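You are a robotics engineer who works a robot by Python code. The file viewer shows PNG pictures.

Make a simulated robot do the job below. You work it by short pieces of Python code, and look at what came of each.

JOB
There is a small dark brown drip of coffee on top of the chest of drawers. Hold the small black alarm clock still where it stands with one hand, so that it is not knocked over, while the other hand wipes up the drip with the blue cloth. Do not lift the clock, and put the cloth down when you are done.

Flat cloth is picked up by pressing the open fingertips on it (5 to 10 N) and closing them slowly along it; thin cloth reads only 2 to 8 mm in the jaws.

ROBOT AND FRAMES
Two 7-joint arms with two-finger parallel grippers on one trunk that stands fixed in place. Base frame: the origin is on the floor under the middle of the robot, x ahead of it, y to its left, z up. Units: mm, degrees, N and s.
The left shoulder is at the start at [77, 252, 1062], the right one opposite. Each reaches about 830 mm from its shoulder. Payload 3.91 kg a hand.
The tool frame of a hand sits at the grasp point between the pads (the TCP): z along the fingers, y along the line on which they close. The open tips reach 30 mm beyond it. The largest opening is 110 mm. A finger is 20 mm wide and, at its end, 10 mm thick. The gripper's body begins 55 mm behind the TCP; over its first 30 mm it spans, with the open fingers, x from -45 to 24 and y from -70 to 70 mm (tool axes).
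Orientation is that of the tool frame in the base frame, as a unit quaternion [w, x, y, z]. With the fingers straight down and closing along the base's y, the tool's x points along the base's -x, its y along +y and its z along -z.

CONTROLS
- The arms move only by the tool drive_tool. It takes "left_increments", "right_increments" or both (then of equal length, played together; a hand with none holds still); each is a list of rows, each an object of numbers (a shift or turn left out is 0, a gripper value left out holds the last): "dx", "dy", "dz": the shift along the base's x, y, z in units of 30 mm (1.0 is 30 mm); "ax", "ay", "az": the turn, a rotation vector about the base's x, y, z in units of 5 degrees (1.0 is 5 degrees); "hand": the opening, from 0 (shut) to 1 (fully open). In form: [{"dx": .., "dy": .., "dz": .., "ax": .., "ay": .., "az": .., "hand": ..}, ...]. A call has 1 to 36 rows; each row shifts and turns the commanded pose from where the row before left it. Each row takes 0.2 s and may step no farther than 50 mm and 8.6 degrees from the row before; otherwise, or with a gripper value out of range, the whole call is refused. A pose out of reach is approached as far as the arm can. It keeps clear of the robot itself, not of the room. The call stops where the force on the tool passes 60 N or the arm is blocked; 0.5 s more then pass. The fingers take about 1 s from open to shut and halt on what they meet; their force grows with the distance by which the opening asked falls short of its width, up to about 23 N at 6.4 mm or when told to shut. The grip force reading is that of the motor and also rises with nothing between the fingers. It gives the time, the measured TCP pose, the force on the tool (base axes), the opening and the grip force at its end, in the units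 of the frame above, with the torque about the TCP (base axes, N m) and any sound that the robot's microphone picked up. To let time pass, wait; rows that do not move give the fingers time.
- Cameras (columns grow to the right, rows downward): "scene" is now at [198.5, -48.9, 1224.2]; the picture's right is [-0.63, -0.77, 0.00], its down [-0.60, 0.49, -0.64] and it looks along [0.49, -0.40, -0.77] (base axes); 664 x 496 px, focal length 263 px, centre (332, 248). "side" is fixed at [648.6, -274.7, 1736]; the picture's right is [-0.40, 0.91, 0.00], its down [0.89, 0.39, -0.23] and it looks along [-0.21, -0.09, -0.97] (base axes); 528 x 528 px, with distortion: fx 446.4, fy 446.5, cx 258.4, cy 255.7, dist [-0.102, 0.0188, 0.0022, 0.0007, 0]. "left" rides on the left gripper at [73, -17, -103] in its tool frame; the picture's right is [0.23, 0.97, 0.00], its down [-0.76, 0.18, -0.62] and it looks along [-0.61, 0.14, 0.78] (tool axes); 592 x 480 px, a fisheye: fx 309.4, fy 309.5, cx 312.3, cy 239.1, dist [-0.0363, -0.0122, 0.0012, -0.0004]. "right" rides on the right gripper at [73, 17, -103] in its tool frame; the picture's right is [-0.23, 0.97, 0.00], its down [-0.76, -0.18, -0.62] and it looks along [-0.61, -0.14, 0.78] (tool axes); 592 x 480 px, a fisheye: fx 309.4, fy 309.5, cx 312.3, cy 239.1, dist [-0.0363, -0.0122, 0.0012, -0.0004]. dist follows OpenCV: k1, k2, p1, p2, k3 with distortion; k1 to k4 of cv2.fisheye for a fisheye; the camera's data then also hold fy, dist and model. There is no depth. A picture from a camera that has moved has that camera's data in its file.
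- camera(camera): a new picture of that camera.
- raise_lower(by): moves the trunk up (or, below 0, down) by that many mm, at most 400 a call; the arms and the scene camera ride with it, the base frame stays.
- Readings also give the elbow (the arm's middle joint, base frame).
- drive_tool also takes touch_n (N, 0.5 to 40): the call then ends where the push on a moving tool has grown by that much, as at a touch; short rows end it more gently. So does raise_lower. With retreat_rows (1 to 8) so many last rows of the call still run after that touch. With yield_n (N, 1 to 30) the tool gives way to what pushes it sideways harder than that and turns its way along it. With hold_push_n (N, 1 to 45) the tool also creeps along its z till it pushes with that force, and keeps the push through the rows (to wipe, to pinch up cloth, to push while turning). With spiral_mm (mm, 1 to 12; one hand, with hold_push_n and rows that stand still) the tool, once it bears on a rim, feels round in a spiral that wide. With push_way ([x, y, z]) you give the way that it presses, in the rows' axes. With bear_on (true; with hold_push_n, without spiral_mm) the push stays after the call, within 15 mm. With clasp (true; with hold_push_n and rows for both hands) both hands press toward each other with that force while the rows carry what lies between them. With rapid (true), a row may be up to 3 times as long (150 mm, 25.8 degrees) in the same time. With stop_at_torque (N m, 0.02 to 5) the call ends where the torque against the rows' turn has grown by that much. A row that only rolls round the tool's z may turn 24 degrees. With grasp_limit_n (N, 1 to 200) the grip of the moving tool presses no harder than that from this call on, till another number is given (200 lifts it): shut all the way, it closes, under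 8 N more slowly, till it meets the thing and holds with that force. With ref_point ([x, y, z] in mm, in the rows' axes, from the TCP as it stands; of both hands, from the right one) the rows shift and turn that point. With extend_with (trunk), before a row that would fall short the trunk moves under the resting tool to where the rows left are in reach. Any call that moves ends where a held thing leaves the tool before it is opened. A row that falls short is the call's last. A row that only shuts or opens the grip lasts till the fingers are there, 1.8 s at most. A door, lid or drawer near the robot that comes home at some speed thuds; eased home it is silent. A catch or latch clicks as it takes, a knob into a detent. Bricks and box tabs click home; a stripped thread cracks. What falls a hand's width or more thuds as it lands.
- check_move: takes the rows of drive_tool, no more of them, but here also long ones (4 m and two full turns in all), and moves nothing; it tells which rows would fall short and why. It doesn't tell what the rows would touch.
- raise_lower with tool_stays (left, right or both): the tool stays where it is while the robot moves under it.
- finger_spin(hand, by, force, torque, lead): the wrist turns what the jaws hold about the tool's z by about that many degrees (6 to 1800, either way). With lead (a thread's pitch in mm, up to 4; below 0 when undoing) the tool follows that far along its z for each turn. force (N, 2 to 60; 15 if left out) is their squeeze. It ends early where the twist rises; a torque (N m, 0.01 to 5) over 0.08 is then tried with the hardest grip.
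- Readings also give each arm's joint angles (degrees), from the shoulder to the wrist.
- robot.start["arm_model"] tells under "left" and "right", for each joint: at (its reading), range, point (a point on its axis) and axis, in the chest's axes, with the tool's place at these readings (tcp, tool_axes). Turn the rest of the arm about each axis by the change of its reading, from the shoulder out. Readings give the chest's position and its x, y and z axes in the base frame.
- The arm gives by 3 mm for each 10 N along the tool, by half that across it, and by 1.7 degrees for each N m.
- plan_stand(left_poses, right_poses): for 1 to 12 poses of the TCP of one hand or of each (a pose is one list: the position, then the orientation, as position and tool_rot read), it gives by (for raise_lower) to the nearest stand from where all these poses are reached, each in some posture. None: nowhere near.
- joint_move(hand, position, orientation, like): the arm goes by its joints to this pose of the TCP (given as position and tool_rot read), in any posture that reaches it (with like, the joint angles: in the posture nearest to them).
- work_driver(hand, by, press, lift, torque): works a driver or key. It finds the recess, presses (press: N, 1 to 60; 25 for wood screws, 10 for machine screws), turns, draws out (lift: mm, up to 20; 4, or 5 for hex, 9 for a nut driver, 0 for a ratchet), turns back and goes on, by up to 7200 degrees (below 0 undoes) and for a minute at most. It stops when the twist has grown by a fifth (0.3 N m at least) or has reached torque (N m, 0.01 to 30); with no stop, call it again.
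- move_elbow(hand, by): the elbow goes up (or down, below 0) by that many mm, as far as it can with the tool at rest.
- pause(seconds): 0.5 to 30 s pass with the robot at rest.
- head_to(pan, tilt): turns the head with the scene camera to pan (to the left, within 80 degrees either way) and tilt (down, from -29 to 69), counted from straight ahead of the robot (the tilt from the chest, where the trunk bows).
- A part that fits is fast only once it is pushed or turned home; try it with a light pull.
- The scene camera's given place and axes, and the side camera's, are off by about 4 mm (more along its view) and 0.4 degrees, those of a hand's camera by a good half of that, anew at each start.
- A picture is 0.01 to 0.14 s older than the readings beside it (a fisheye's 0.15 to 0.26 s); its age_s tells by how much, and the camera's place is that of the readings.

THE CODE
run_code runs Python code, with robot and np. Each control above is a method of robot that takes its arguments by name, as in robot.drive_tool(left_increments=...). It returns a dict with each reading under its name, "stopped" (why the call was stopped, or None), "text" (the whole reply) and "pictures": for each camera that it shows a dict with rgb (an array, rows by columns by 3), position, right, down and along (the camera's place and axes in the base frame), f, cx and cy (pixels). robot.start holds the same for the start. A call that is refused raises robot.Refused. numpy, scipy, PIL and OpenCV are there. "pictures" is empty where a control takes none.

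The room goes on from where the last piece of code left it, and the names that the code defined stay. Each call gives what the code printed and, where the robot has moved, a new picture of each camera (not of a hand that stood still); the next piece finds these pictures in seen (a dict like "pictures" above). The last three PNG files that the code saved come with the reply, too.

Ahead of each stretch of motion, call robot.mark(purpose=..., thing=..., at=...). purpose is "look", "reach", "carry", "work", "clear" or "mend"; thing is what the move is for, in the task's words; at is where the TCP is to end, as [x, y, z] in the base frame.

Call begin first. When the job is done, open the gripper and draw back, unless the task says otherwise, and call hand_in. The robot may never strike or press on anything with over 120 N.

Request:
begin()

```text
The code runs in /workdir/runs/start0.
time_s: 0.0
left_position: [497.1, -25.7, 997.1]
left_tool_rot: [0.0, 0.0, 1.0, 0.0]
left_wrist_force: [0.1, -0.3, -0.3]
left_moment: [-0.01, 0.0, -0.02]
left_finger_gap: 110.0
left_grasp_force: 0.0
left_joint angles: [119.4, 2.9, -64.1, 83.1, 83.6, -115.2, 78.1]
left_elbow: [410.4, 239.9, 1059.0]
right_position: [333.3, -510.5, 1038.8]
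right_tool_rot: [0.0, -0.001, 1.0, 0.0]
right_wrist_force: [0.2, 0.9, 0.2]
right_moment: [0.0, 0.02, 0.01]
right_finger_gap: 109.9
right_grasp_force: 0.0
right_joint angles: [55.9, 127.1, -21.1, 113.9, 123.7, -83.0, 7.2]
right_elbow: [25.6, -522.8, 1250.2]
trunk travel left (down, up): [-325.0, 189.0]
chest position: [59.1, 0.0, 1072.2]
chest axes: [[0.8457, 0.0, -0.5337], [0.0, 1.0, 0.0], [0.5337, 0.0, 0.8457]]
head pan, tilt: [-39.3, 50.6]
at 0 s; pictures: scene, right, left, side
```

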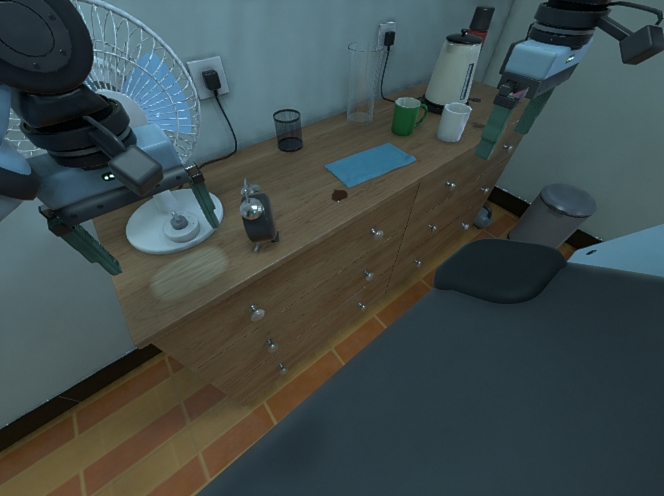

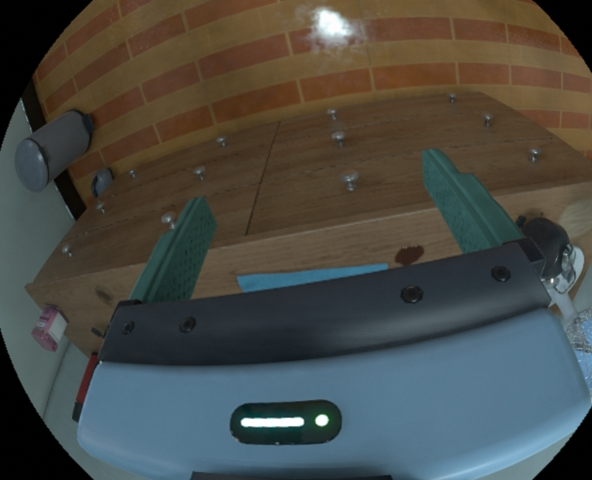

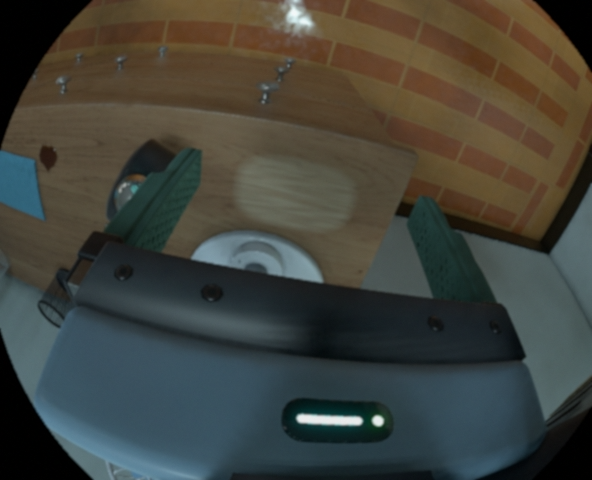

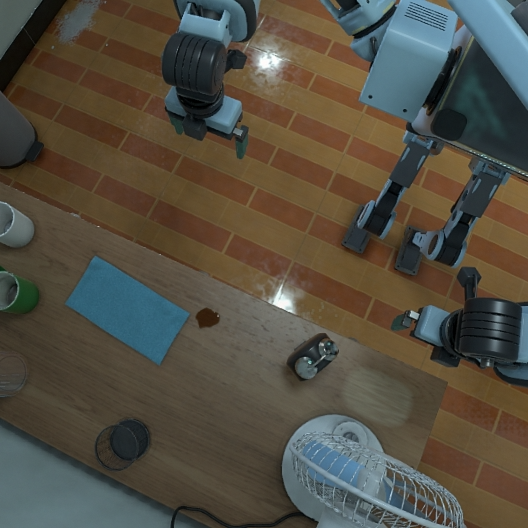

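```python
import cv2, os
from PIL import Image
print(robot.start.keys())
P0=robot.start['pictures']
for k,p in P0.items():
    print(k,{a:b for a,b in p.items() if a!='rgb'})
def crop(p,box,s,name):
    im=Image.fromarray(p['rgb']).crop(box)
    im=im.resize((im.width*s,im.height*s),Image.BICUBIC); im.save(name)
crop(P0['scene'],(200,130,440,280),5,'a.png')
crop(P0['side'],(180,280,400,440),5,'b.png')
crop(P0['side'],(40,230,240,390),5,'c.png')
print(robot.start['arm_model'])
print(robot.start['text'])
```

```text
dict_keys(['stopped', 'text', 'time_s', 'left_position', 'left_tool_rot', 'left_wrist_force', 'left_moment', 'left_finger_gap', 'left_grasp_force', 'left_joint angles', 'left_elbow', 'right_position', 'right_tool_rot', 'right_wrist_force', 'right_moment', 'right_finger_gap', 'right_grasp_force', 'right_joint angles', 'right_elbow', 'trunk travel left (down, up)', 'chest position', 'chest axes', 'head pan, tilt', 'pictures', 'arm_model'])
scene {'position': array([ 198.5,  -48.9, 1224.2]), 'right': array([-0.6332, -0.774 ,  0.    ]), 'down': array([-0.5979,  0.4891, -0.6351]), 'along': array([ 0.4916, -0.4021, -0.7724]), 'f': 263.1, 'cx': 332.0, 'cy': 248.0, 'age_s': 0.02}
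right {'position': array([ 259.8, -490.8, 1142.1]), 'right': array([ 2.248e-01,  9.744e-01, -5.000e-04]), 'down': array([ 0.7618, -0.1755,  0.6236]), 'along': array([ 0.6076, -0.1406, -0.7817]), 'f': 309.4, 'cx': 312.3, 'cy': 239.1, 'fy': 309.5, 'dist': array([-0.0363, -0.0122,  0.0012, -0.0004]), 'model': 'fisheye', 'age_s': 0.187}
left {'position': array([ 423.9,  -42.5, 1098.8]), 'right': array([-2.268e-01,  9.739e-01, -2.000e-04]), 'down': array([0.7625, 0.1778, 0.622 ]), 'along': array([ 0.6059,  0.141 , -0.7829]), 'f': 309.4, 'cx': 312.3, 'cy': 239.1, 'fy': 309.5, 'dist': array([-0.0363, -0.0122,  0.0012, -0.0004]), 'model': 'fisheye', 'age_s': 0.173}
side {'position': array([ 648.6, -274.7, 1736. ]), 'right': array([-0.4039,  0.9148,  0.    ]), 'down': array([ 0.8893,  0.3926, -0.2344]), 'along': array([-0.2145, -0.0947, -0.9721]), 'f': 446.4, 'cx': 258.4, 'cy': 255.7, 'fy': 446.5, 'dist': array([-0.102 ,  0.0188,  0.0022,  0.0007,  0.    ]), 'model': 'radial', 'age_s': 0.045}
{'left': {'at': [119.41, 2.93, -64.07, 83.14, 83.61, -115.17, 78.14], 'range': [[-66.0, 170.0], [-23.0, 147.0], [-147.0, 147.0], [2.0, 144.0], [-164.0, 164.0], [-115.0, 115.0], [-172.0, 172.0]], 'point': [[20.0, 182.0, 0.0], [20.0, 252.0, 0.0], [106.9, 257.1, 49.0], [304.3, 242.1, 175.3], [324.0, 159.7, 233.6], [309.5, -25.3, 329.6], [338.8, -25.3, 283.0]], 'axis': [[0.0, -1.0, 0.0], [-0.4911, 0.0, 0.8711], [-0.87, -0.0511, -0.4904], [0.4611, -0.4368, -0.7724], [0.0695, 0.8856, -0.4593], [-0.8279, -0.2056, -0.5219], [-0.5333, 0.0003, 0.8459]], 'slides': [False, False, False, False, False, False, False], 'tcp': [410.8, -25.3, 168.8], 'tool_axes': [[-0.8459, -0.0001, -0.5333], [0.0001, 1.0, -0.0003], [0.5333, -0.0003, -0.8459]]}, 'right': {'at': [55.89, 127.13, -21.08, 113.91, 123.7, -82.96, 7.21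], 'range': [[-66.0, 170.0], [-23.0, 147.0], [-147.0, 147.0], [2.0, 144.0], [-164.0, 164.0], [-115.0, 115.0], [-172.0, 172.0]], 'point': [[20.0, -182.0, 0.0], [20.0, -252.0, 0.0], [-29.9, -331.6, 33.8], [-123.5, -523.8, 131.0], [-39.7, -536.1, 189.2], [147.9, -510.1, 277.4], [177.3, -510.1, 230.9]], 'axis': [[0.0, -1.0, 0.0], [-0.5608, 0.0, -0.8279], [-0.4998, -0.7972, 0.3386], [-0.4141, 0.5633, 0.715], [0.898, 0.1246, 0.4219], [0.1062, -0.9921, 0.067], [0.5337, 0.0, -0.8457]], 'slides': [False, False, False, False, False, False, False], 'tcp': [249.3, -510.1, 116.7], 'tool_axes': [[-0.8457, -0.0001, -0.5337], [-0.0001, 1.0, 0.0], [0.5337, 0.0, -0.8457]]}}
time_s: 0.0
left_position: [497.1, -25.7, 997.1]
left_tool_rot: [0.0, 0.0, 1.0, 0.0]
left_wrist_force: [0.1, -0.3, -0.3]
left_moment: [-0.01, 0.0, -0.02]
left_finger_gap: 110.0
left_grasp_force: 0.0
left_joint angles: [119.4, 2.9, -64.1, 83.1, 83.6, -115.2, 78.1]
left_elbow: [410.4, 239.9, 1059.0]
right_position: [333.3, -510.5, 1038.8]
right_tool_rot: [0.0, -0.001, 1.0, 0.0]
right_wrist_force: [0.2, 0.9, 0.2]
right_moment: [0.0, 0.02, 0.01]
right_finger_gap: 109.9
right_grasp_force: 0.0
right_joint angles: [55.9, 127.1, -21.1, 113.9, 123.7, -83.0, 7.2]
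right_elbow: [25.6, -522.8, 1250.2]
trunk travel left (down, up): [-325.0, 189.0]
chest position: [59.1, 0.0, 1072.2]
chest axes: [[0.8457, 0.0, -0.5337], [0.0, 1.0, 0.0], [0.5337, 0.0, 0.8457]]
head pan, tilt: [-39.3, 50.6]
at 0 s; pictures: a.png, b.png, c.png
```

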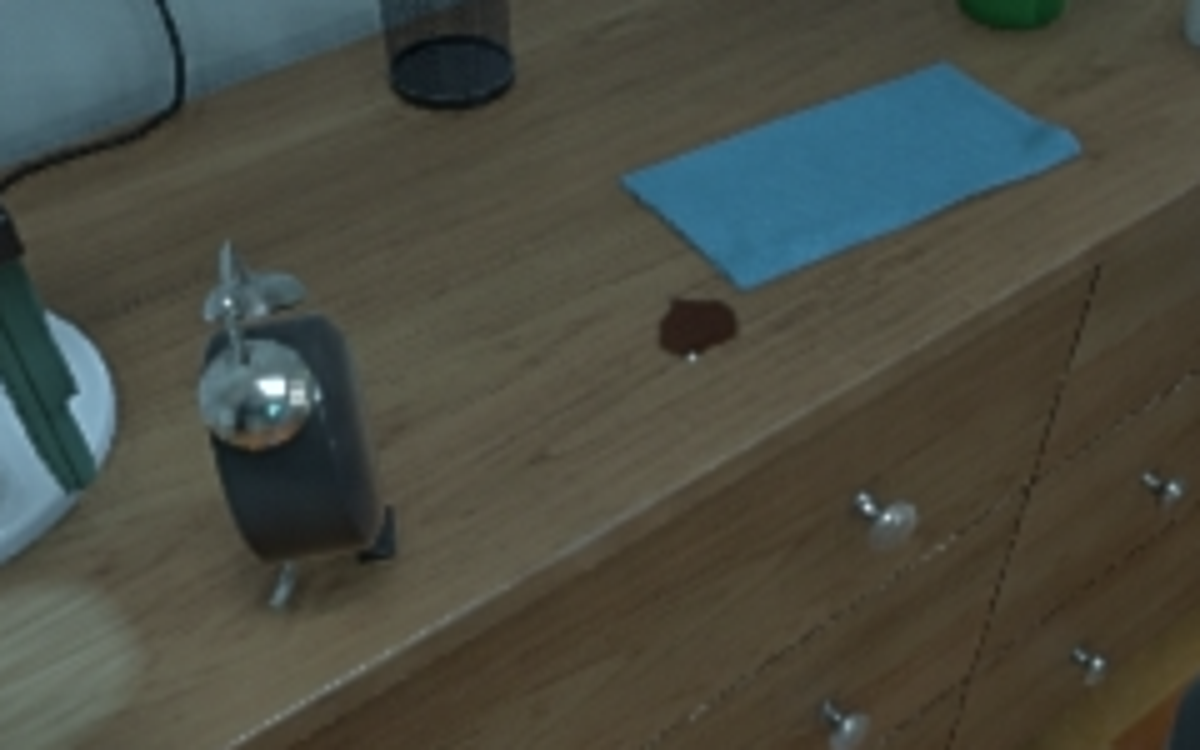

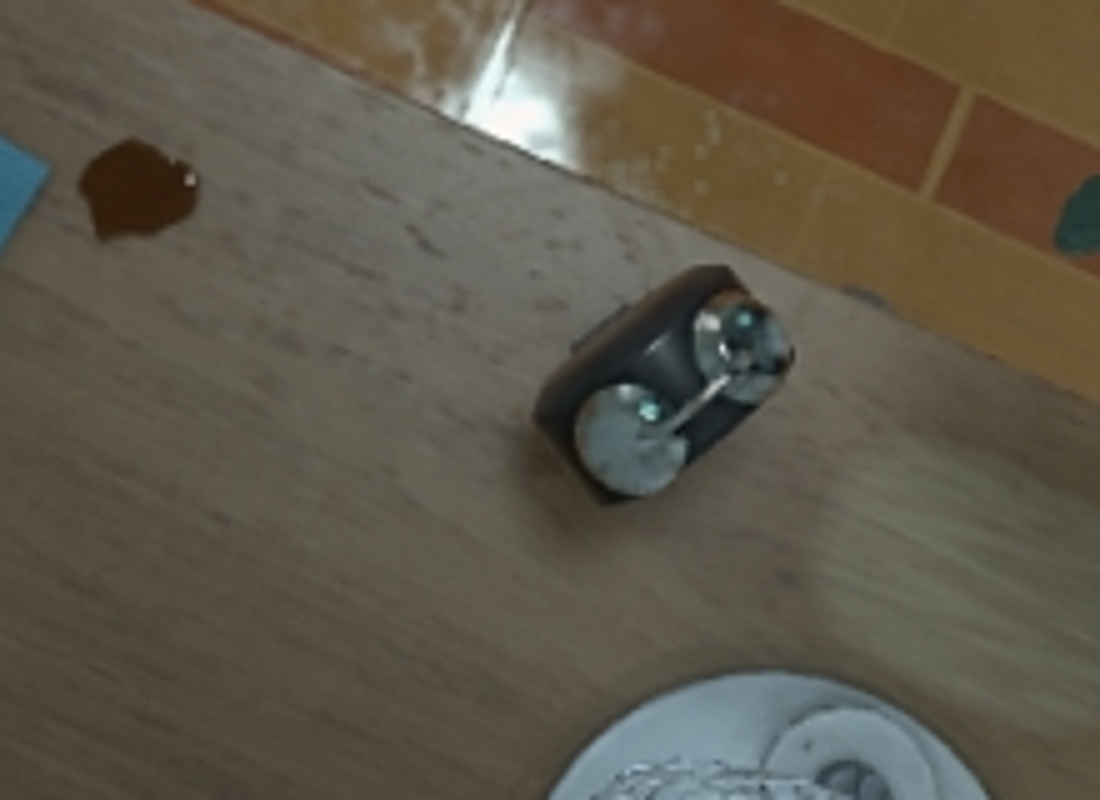

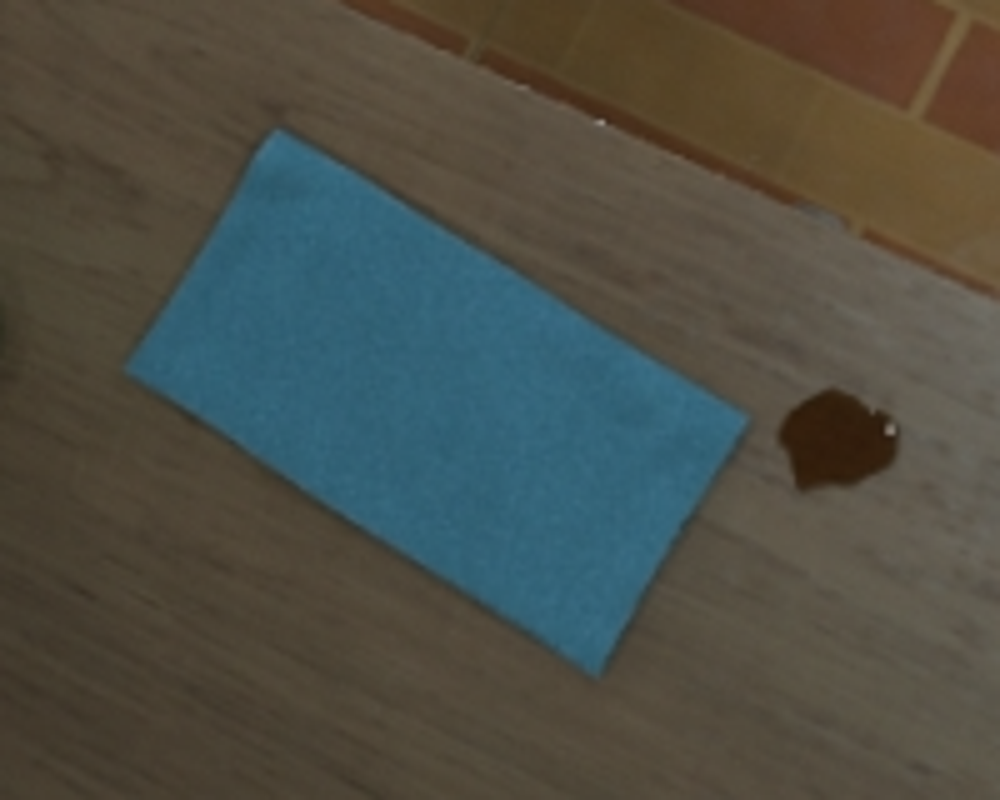

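```python
def ray(p,u,v):
    f=p['f']; fy=p.get('fy',f)
    K=np.array([[f,0,p['cx']],[0,fy,p['cy']],[0,0,1.]])
    pt=np.array([[[u,v]]],float)
    m=p.get('model')
    if m=='fisheye': x,y=cv2.fisheye.undistortPoints(pt,K,np.array(p['dist'],float))[0,0]
    elif m=='radial': x,y=cv2.undistortPoints(pt,K,np.array(p['dist'],float))[0,0]
    else: x,y=(u-p['cx'])/f,(v-p['cy'])/f
    d=np.array(p['right'])*x+np.array(p['down'])*y+np.array(p['along'])
    return np.array(p['position'],float),d/np.linalg.norm(d)
def proj(p,X):
    X=np.atleast_2d(np.array(X,float))-np.array(p['position'])
    c=np.stack([X@p['right'],X@p['down'],X@p['along']],1)
    f=p['f']; fy=p.get('fy',f)
    K=np.array([[f,0,p['cx']],[0,fy,p['cy']],[0,0,1.]])
    m=p.get('model')
    if m=='fisheye': return cv2.fisheye.projectPoints(c[:,None,:],np.zeros(3),np.zeros(3),K,np.array(p['dist'],float))[0][:,0]
    return cv2.projectPoints(c,np.zeros(3),np.zeros(3),K,np.array(p.get('dist',np.zeros(5)),float))[0][:,0]
def tri(*obs):
    A=np.zeros((3,3));b=np.zeros(3);rs=[]
    for p,u,v in obs:
        o,d=ray(p,u,v);M=np.eye(3)-np.outer(d,d);A+=M;b+=M@o;rs.append((o,M))
    X=np.linalg.solve(A,b)
    return X.round(1),[round(float(np.linalg.norm(M@(X-o))),1) for o,M in rs]
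def onz(p,u,v,z):
    o,d=ray(p,u,v);return (o+d*(z-o[2])/d[2]).round(1)
S=P0['scene'];D=P0['side'];L=P0['left'];R=P0['right']
sa=lambda x,y:(S,200+x/5-.5,130+y/5-.5)
db=lambda x,y:(D,180+x/5-.5,280+y/5-.5)
dc=lambda x,y:(D,40+x/5-.5,230+y/5-.5)
print('c1',tri(sa(745,290),dc(750,418)))
print('c2',tri(sa(620,181),dc(598,680)))
print('c3',tri(sa(945,62),dc(125,370)))
print('c4',tri(sa(1082,150),dc(277,127)))
print('drip',tri(sa(697,325),dc(838,440)))
print('drip',tri(sa(697,325),dc(838,440),(L,48,157),(R,409,255)))
print('bell near',tri(sa(258,392),db(745,347)))
print('bell far',tri(sa(255,295),db(632,440)))
crop(L,(0,100,230,280),5,'a.png')
crop(R,(370,180,592,340),5,'b.png')
```

```text
c1 (array([ 614.6, -449.7,  780.9]), [2.5, 2.5])
c2 (array([ 739.7, -461.6,  779.4]), [1.8, 1.8])
c3 (array([ 709.7, -710.1,  780.9]), [3.5, 3.5])
c4 (array([ 586.5, -699.6,  780.6]), [4.3, 4.3])
drip (array([ 607.9, -410.7,  781.5]), [2.9, 2.9])
drip (array([ 608.2, -410.5,  780. ]), [2.5, 3.4, 1.6, 0.4])
bell near (array([ 573.7, -165.2,  897.7]), [1.1, 1.1])
bell far (array([ 621.7, -190.7,  900.4]), [1.4, 1.4])
at 0 s; pictures: a.png, b.png
```

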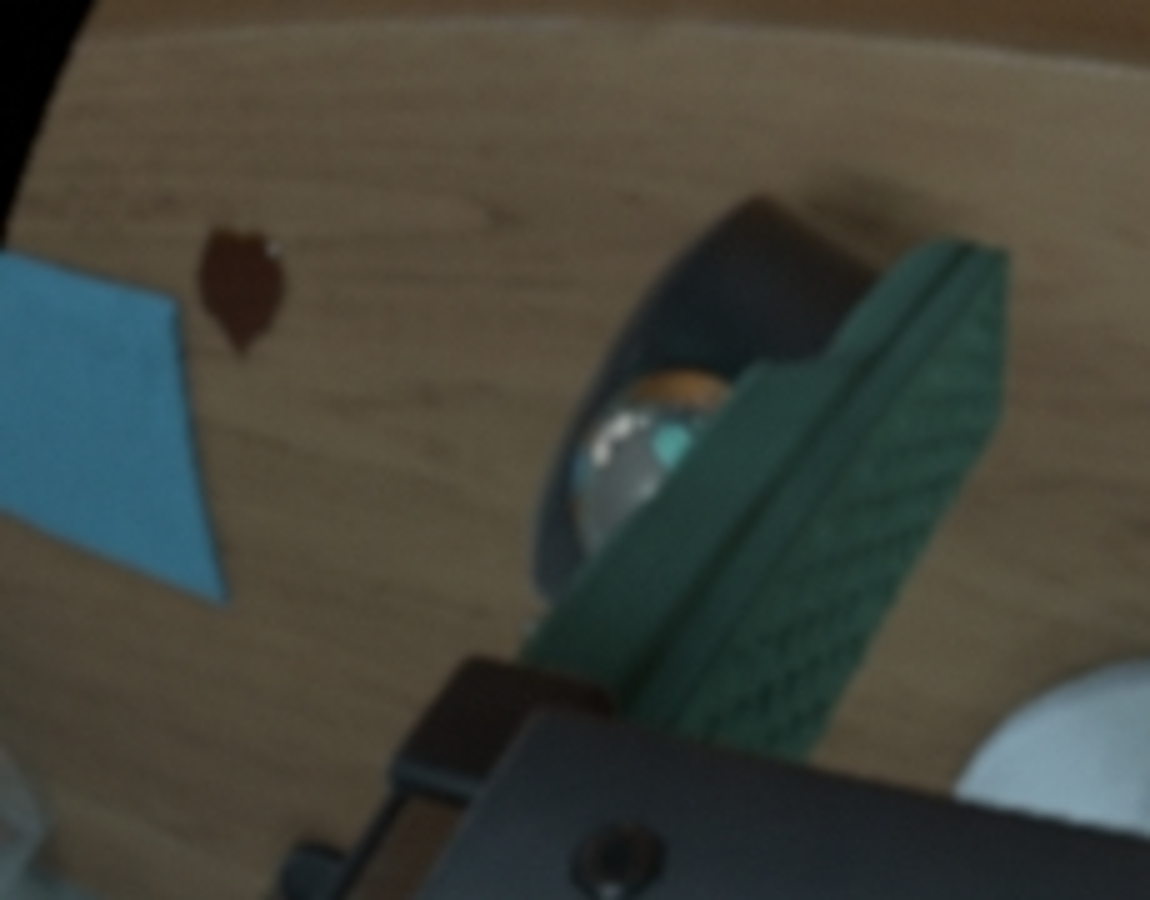

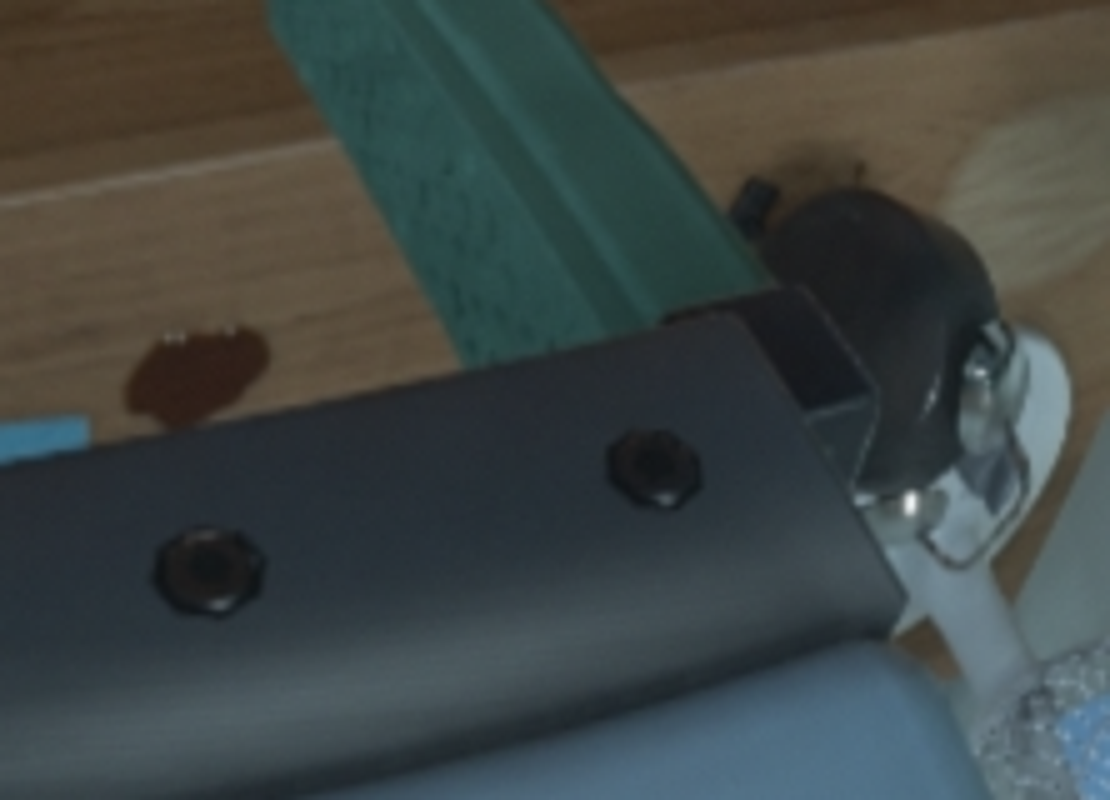

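```python
def avg(cam,n=8):
    ps=[robot.camera(camera=cam)['pictures'][cam] for _ in range(n)]
    p=dict(ps[-1]); p['rgb']=np.mean([q['rgb'].astype(float) for q in ps],0).round().astype(np.uint8); return p
def crop(p,box,s,name,g=1.0):
    a=(255*(p['rgb']/255.)**g).astype(np.uint8)
    im=Image.fromarray(a).crop(box)
    im=im.resize((im.width*s,im.height*s),Image.LANCZOS); im.save(name)
S=avg('scene');D=avg('side');R=avg('right');L=avg('left')
crop(S,(220,170,310,260),10,'a.png',0.6)
crop(D,(270,315,360,405),10,'b.png',0.6)
crop(D,(200,300,528,528),3,'c.png',0.7)
```

```text
at 0 s; pictures: a.png, b.png, c.png
```

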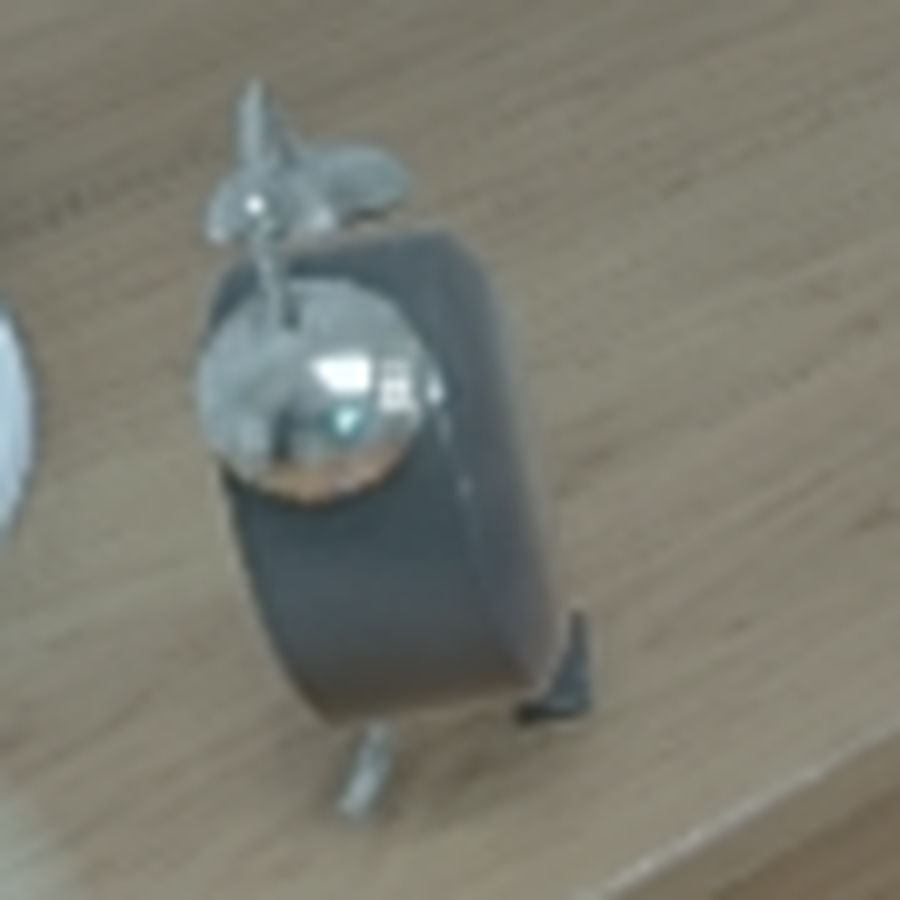

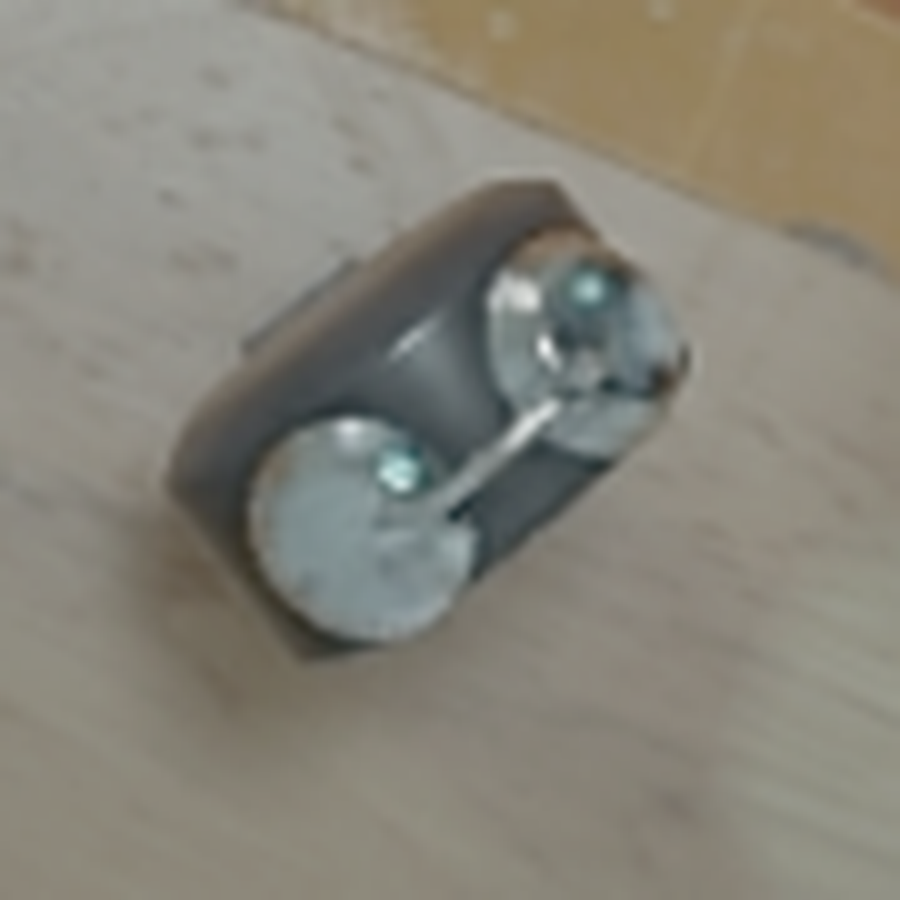

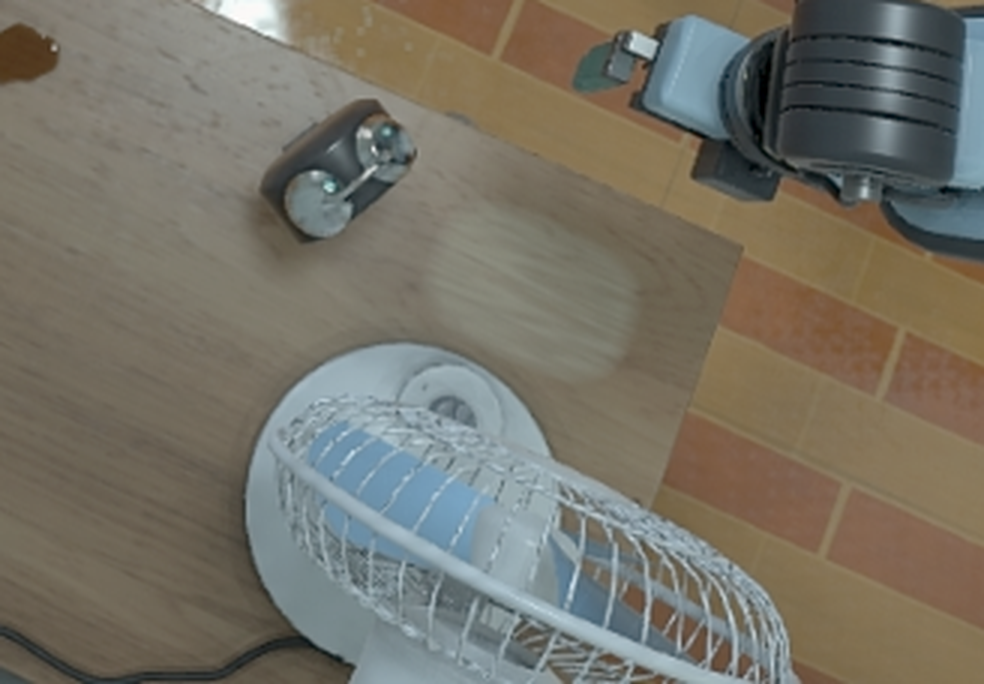

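```python
from PIL import ImageDraw
s2=lambda x,y:(S,220+x/10-.5,170+y/10-.5)
d2=lambda x,y:(D,270+x/10-.5,315+y/10-.5)
for n,q in dict(farR=(165,485),farF=(305,660),nearR=(555,180),nearF=(690,365)).items():
    print(n,onz(*d2(*q),840))
print('near rear',tri(s2(520,680),d2(555,180)))
print('foot',onz(*s2(355,810),780),'stand',onz(*s2(585,712),780),onz(*s2(580,612),780),onz(*d2(240,348),782),onz(*d2(350,258),782))
print('handle far',tri(s2(253,85),d2(455,505)),'near',tri(s2(255,205),d2(560,405)))
print('fan rim',[onz(D,200+x/3,300+y/3,1050) for x,y in [(275,440),(790,680),(370,400)]])
print('edge',[onz(D,200+x/3,300+y/3,780) for x,y in [(190,0),(742,246)]])
def ov(p,box,s,name,curves,g=0.6):
    a=(255*(p['rgb']/255.)**g).astype(np.uint8)
    im=Image.fromarray(a).crop(box); im=im.resize((im.width*s,im.height*s),Image.LANCZOS)
    dr=ImageDraw.Draw(im)
    for c,col in curves:
        uv=(proj(p,c)+.5-np.array(box[:2]))*s
        dr.line([tuple(x) for x in uv],fill=col,width=1)
    im.save(name)
def clockcurves(c,ang,r,t):
    a=np.radians(ang);u=np.array([np.cos(a),np.sin(a),0]);n=np.array([-np.sin(a),np.cos(a),0]);th=np.linspace(0,2*np.pi,60)
    return [(np.array(c)+n*s*t/2+r*(np.outer(np.cos(th),u)+np.outer(np.sin(th),[0,0,1])),col) for s,col in((1,'red'),(-1,'yellow'))]
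cv=clockcurves((597,-180,837),-28,46,42)
ov(S,(220,170,310,260),10,'a.png',cv);ov(D,(270,315,360,405),10,'b.png',cv);ov(R,(490,190,592,310),8,'c.png',cv)
```

```text
farR [ 626.9 -225.1  840. ]
farF [ 646.8 -187.   840. ]
nearR [ 541.1 -177.3  840. ]
nearF [ 564. -139.  840.]
near rear (array([ 541. , -176.1,  836.7]), [0.9, 0.9])
foot [ 581.5 -146.4  780. ] stand [ 574.1 -200.   780. ] [ 601.  -215.4  780. ] [ 593.2 -218.6  782. ] [ 566.7 -204.6  782. ]
handle far (array([ 612.1, -181.9,  934. ]), [0.4, 0.4]) near (array([ 588.6, -169.5,  927.4]), [1.6, 1.6])
fan rim [array([ 739., -182., 1050.]), array([ 745.8,   92.3, 1050. ]), array([ 703.3, -146.7, 1050. ])]
edge [array([ 523.1, -318.5,  780. ]), array([526.9, 107.4, 780. ])]
at 0 s; pictures: a.png, b.png, c.png
```

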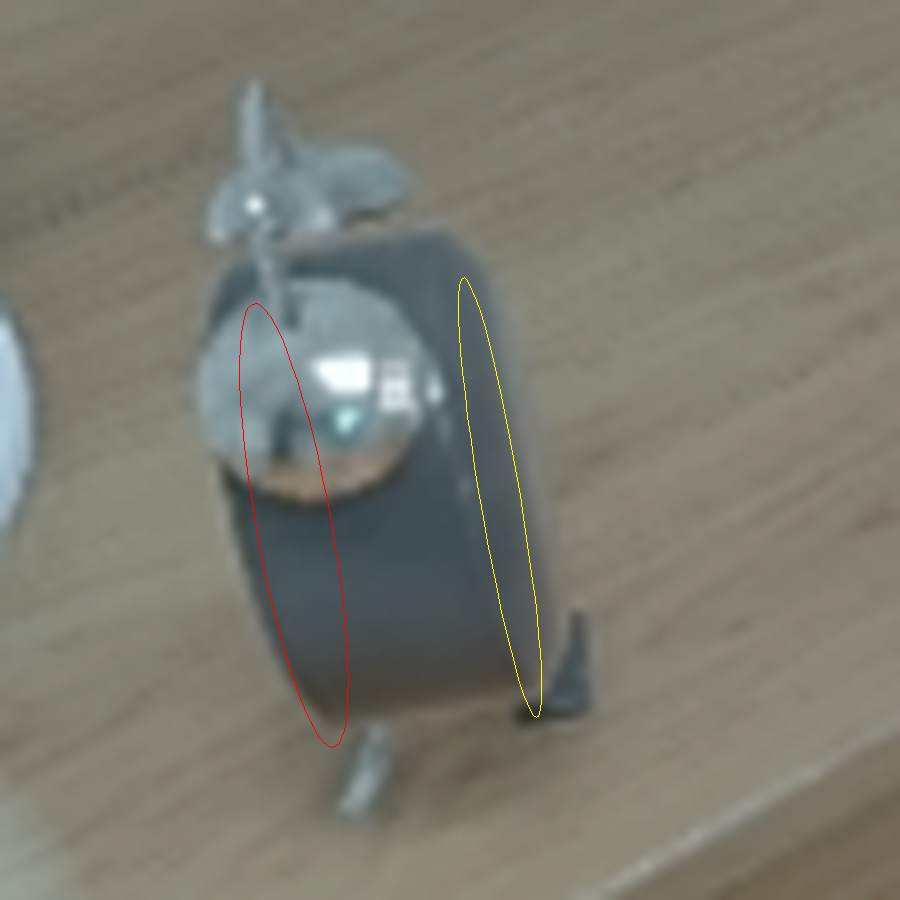

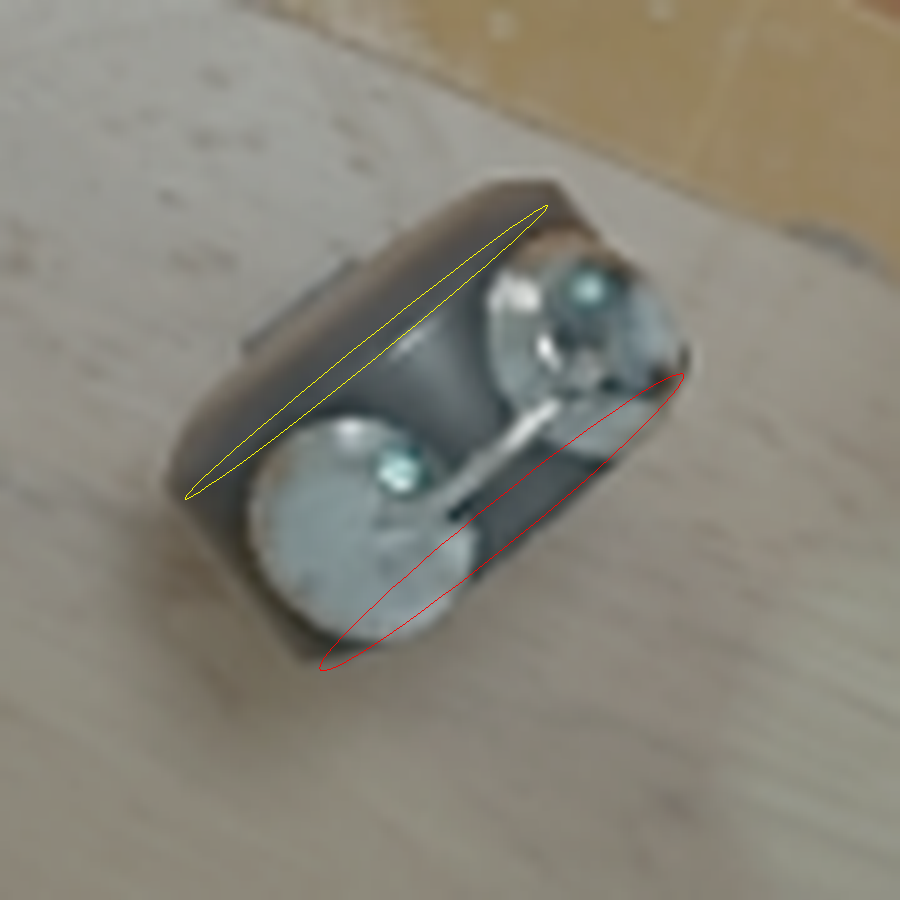

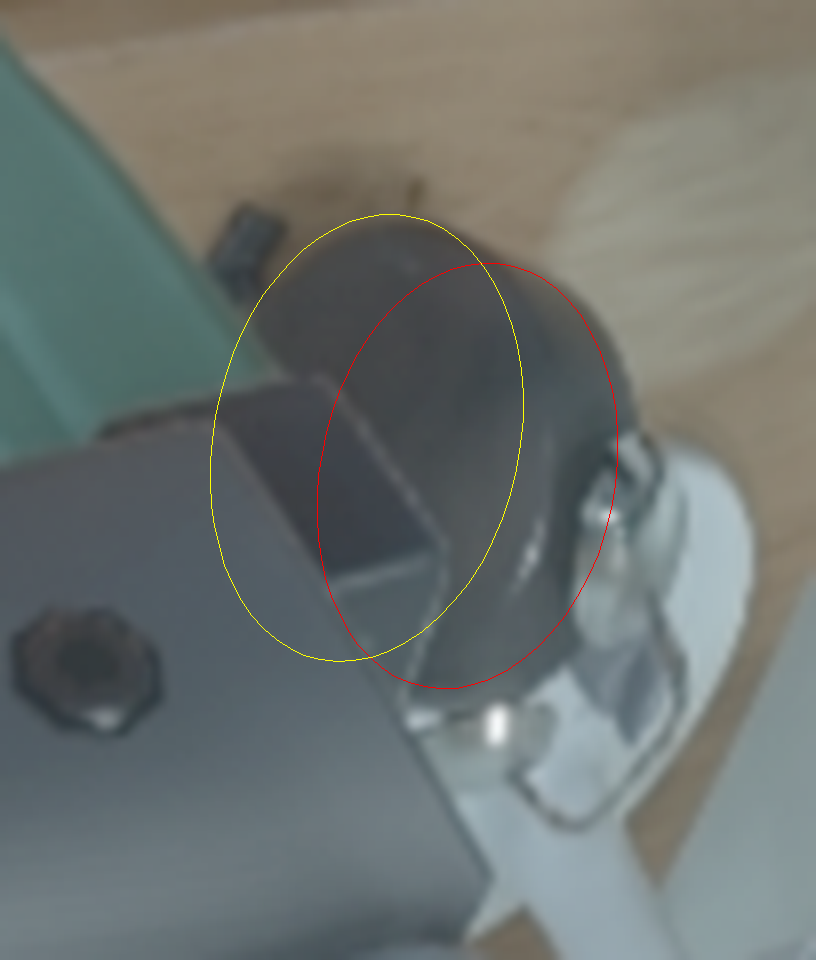

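```python
from scipy.spatial.transform import Rotation as Ro
def q2R(q): return Ro.from_quat([q[1],q[2],q[3],q[0]])
def R2q(r): x,y,z,w=r.as_quat(); return [float(w),float(x),float(y),float(z)]
DOWN=q2R([0,0,1,0])
def ori(yaw,lean): # lean: fingers swung forward from straight down
    return Ro.from_euler('z',yaw,degrees=True)*Ro.from_euler('y',-lean,degrees=True)*DOWN
RL=ori(-28,55); print(RL.as_matrix().round(2))
zL=RL.as_matrix()[:,2]
C=np.array([594,-184,842.])
GL=C-22*zL; PL=GL-75*zL
RR=ori(-6.5,0)
GR=np.array([660,-578,812.])
print(GL,PL)
pose=lambda p,r:[float(x) for x in p]+R2q(r)
r=robot.plan_stand(left_poses=[pose(GL,RL),pose(PL,RL)],right_poses=[pose(GR,RR),pose(GR+[0,0,100],RR),pose([608,-410,812],RR),pose([608,-370,900],RR)])
print(r['text'])
def row(dp,rv,h=None):
    d=dict(dx=dp[0]/30,dy=dp[1]/30,dz=dp[2]/30,ax=rv[0]/5,ay=rv[1]/5,az=rv[2]/5)
    d={k:float(v) for k,v in d.items()}
    if h is not None:d['hand']=float(h)
    return d
st=robot.start
def seg(p0,r0,p1,r1): return row(np.array(p1)-p0,(r1*r0.inv()).as_rotvec(degrees=True))
pl,rl=np.array(st['left_position']),q2R(st['left_tool_rot']);pr,rr=np.array(st['right_position']),q2R(st['right_tool_rot'])
print(robot.check_move(left_increments=[seg(pl,rl,PL,RL),seg(PL,RL,GL,RL)])['text'])
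print(robot.check_move(right_increments=[seg(pr,rr,GR+[0,0,60],RR),seg(GR+[0,0,60],RR,GR,RR),seg(GR,RR,[608,-410,812],RR)])['text'])
```

```text
[[-0.51  0.47  0.72]
 [ 0.27  0.88 -0.38]
 [-0.82 -0.   -0.57]]
[ 578.08809683 -175.53949101  854.6186816 ] [ 523.84297241 -146.69684673  897.63691433]
by: None
every row is in reach
right hand would fall short: row 1, 2 (row 1: joint 2 at its end (1 is at the shoulder); short by 29.0 mm and 1.0 degrees; another posture of the arm reaches the last pose; with extend_with the robot looks for a place from which the rows are in reach)
at 0 s; pictures: scene, side
```

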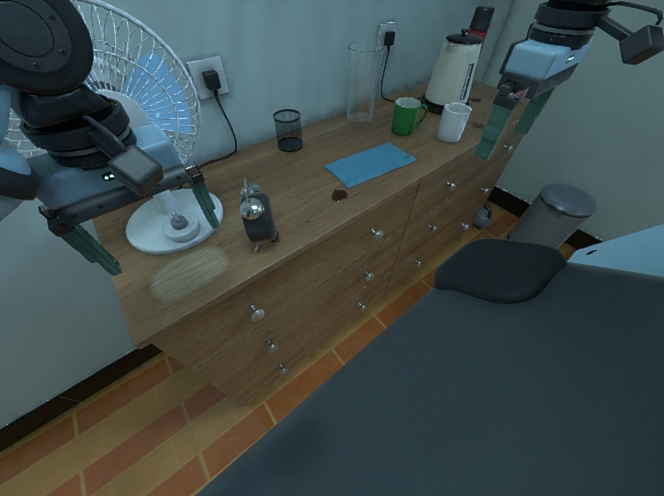

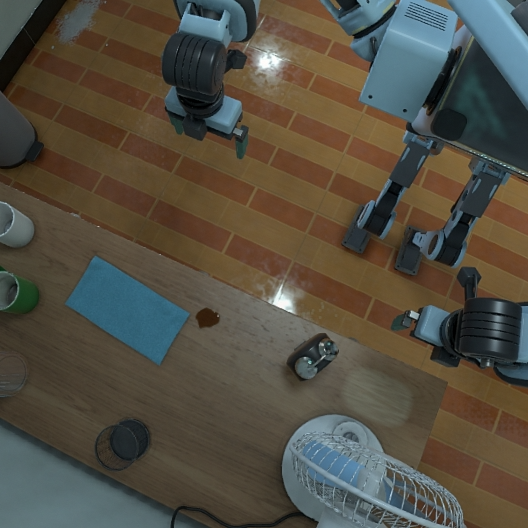

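```python
for xy in [(660,-578),(650,-560),(645,-540)]:
  for lean in (0,8,15,20,25):
    r_=ori(-6.5,lean); g=np.array([*xy,780.])-30*r_.as_matrix()[:,2]
    a=robot.plan_stand(right_poses=[pose(g,r_),pose(g+[0,0,60],r_)])['text']
    t=robot.check_move(right_increments=[seg(pr,rr,g+[0,0,60],r_),seg(g+[0,0,60],r_,g,r_),seg(g,r_,g+[608-xy[0],-390-xy[1],0],r_)])['text']
    print(xy,lean,a,'|',t[:170])
```

```text
(660, -578) 0 by: None | right hand would fall short: row 1, 2 (row 1: joint 2 at its end (1 is at the shoulder); short by 29.0 mm and 1.0 degrees; another posture of the arm reaches the last pos
(660, -578) 8 by: None | every row is in reach
(660, -578) 15 by: -200.0 | every row is in reach
(660, -578) 20 by: -200.0 | every row is in reach
(660, -578) 25 by: -200.0 | every row is in reach
(650, -560) 0 by: None | right hand would fall short: row 1, 2 (row 1: joint 2 at its end (1 is at the shoulder); short by 9.0 mm and 0.0 degrees; another posture of the arm reaches the last pose
(650, -560) 8 by: None | every row is in reach
(650, -560) 15 by: -100.0 | every row is in reach
(650, -560) 20 by: -200.0 | every row is in reach
(650, -560) 25 by: -200.0 | every row is in reach
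(645, -540) 0 by: None | every row is in reach
(645, -540) 8 by: -100.0 | every row is in reach
(645, -540) 15 by: -100.0 | every row is in reach
(645, -540) 20 by: -200.0 | every row is in reach
(645, -540) 25 by: -200.0 | every row is in reach
at 0 s; pictures: scene, side
```

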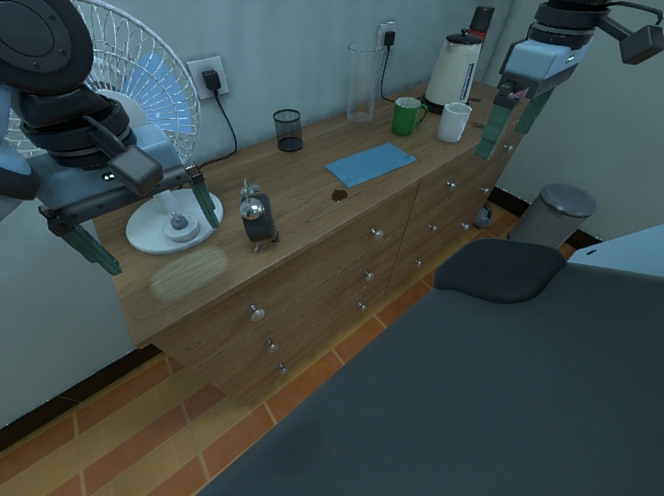

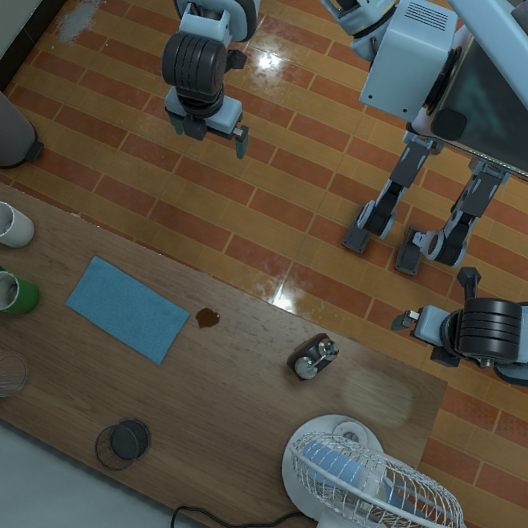

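```python
from scipy.interpolate import BPoly
cur={'left':[pl,rl,1.0],'right':[pr,rr,1.0]}
def upd(r):
    for h in('left','right'):
        cur[h][0]=np.array(r[h+'_position'],float);cur[h][1]=q2R(r[h+'_tool_rot'])
def path(h,pts,r1,n,hand=None,ease=True,rot_end=1.0):
    p0,r0,h0=cur[h]
    c=np.array([p0]+[np.array(p,float) for p in pts]); B=BPoly(c[:,None,:],[0,1])
    tt=np.linspace(0,1,400);X=B(tt);s=np.r_[0,np.cumsum(np.linalg.norm(np.diff(X,axis=0),axis=1))]
    t=np.linspace(0,1,n+1); e=0.35*t+0.65*(3*t**2-2*t**3) if ease else t
    Q=np.array([np.interp(e*s[-1],s,X[:,i]) for i in range(3)]).T
    rv=(r1*r0.inv()).as_rotvec(degrees=True); er=np.clip(e/rot_end,0,1)
    rows=[row(Q[i+1]-Q[i],rv*(er[i+1]-er[i]),None if hand is None else hand) for i in range(n)]
    return rows,Q,[Ro.from_rotvec(rv*x,degrees=True)*r0 for x in er]
def show(r,keys=('position','tool_rot','wrist_force','moment','finger_gap','grasp_force','joint angles')):
    print('stopped',r['stopped'],'t',r['time_s'],'chest',r.get('chest position'))
    for h in('left','right'): print(h,{k:r.get(h+'_'+k) for k in keys})
PL=GL-95*zL
RR=ori(-6.5,10); zR=RR.as_matrix()[:,2]
TIP=np.array([657,-560,782.]); GR=TIP-30*zR; PR=GR+[0,0,45]
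lrows,QL,RLs=path('left',[[480,-110,960],PL],RL,12)
rrows,QR,_=path('right',[[600,-550,960],PR],RR,12,hand=0.85)
for p,r_ in zip(QL,RLs):
    tips=[p+r_.apply([0,s*60,30]) for s in(-1,1)]
    print(p.round(),[round(np.linalg.norm(t-C)) for t in tips],round(np.linalg.norm(tips[0]-[574,-165,898])))
print(robot.check_move(left_increments=lrows,right_increments=rrows)['text'])
```

```text
[497. -26. 997.] [186, 270] 130
[496. -31. 995.] [182, 263] 126
[494. -40. 991.] [177, 253] 121
[493. -51. 985.] [170, 239] 114
[492. -63. 978.] [162, 223] 107
[491. -77. 970.] [154, 206] 100
[491. -90. 961.] [145, 187] 94
[ 493. -103.  951.] [137, 169] 89
[ 495. -115.  941.] [129, 151] 86
[ 499. -124.  930.] [121, 135] 84
[ 503. -131.  921.] [115, 122] 82
[ 507. -136.  914.] [109, 112] 81
[ 509. -139.  909.] [106, 106] 81
every row is in reach
at 0 s; pictures: scene, side
```

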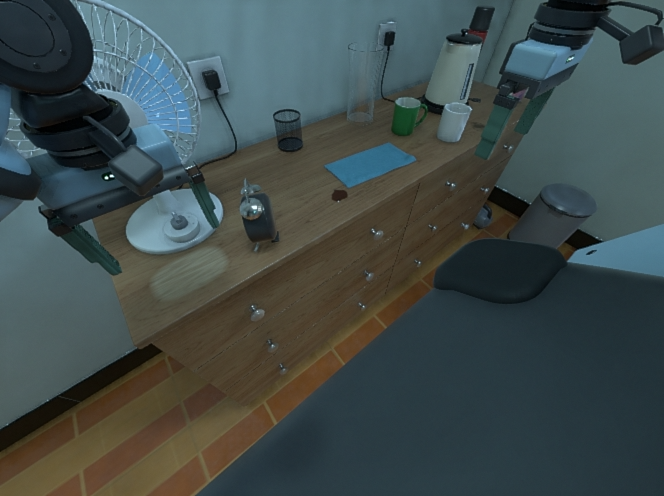

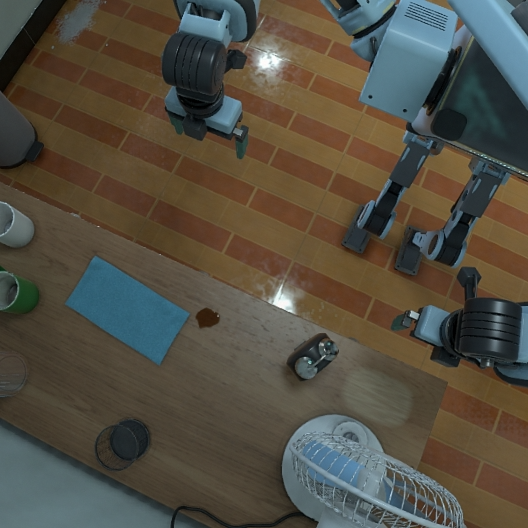

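```python
robot.mark(purpose='reach',thing='small black alarm clock (left hand) and blue cloth (right hand)',at=[float(x) for x in PL])
r=robot.drive_tool(left_increments=lrows,right_increments=rrows); show(r); upd(r)
```

```text
stopped None t 2.9 chest [58.6, 0.2, 1078.0]
left {'position': [510.1, -139.9, 908.4], 'tool_rot': [0.447, 0.215, 0.861, -0.11], 'wrist_force': [-0.4, -0.1, -0.1], 'moment': [-0.02, 0.0, 0.01], 'finger_gap': 110.0, 'grasp_force': 0.0, 'joint angles': [117.7, 2.9, -95.1, 104.8, 29.9, -74.9, 84.1]}
right {'position': [650.7, -559.2, 855.9], 'tool_rot': [0.087, 0.058, 0.994, -0.006], 'wrist_force': [-0.2, 0.8, 0.6], 'moment': [-0.02, -0.01, 0.0], 'finger_gap': 94.0, 'grasp_force': 0.1, 'joint angles': [-43.7, 137.5, 38.5, 40.0, 131.2, -63.8, -7.1]}
at 3 s; pictures: scene, right, left, side
```

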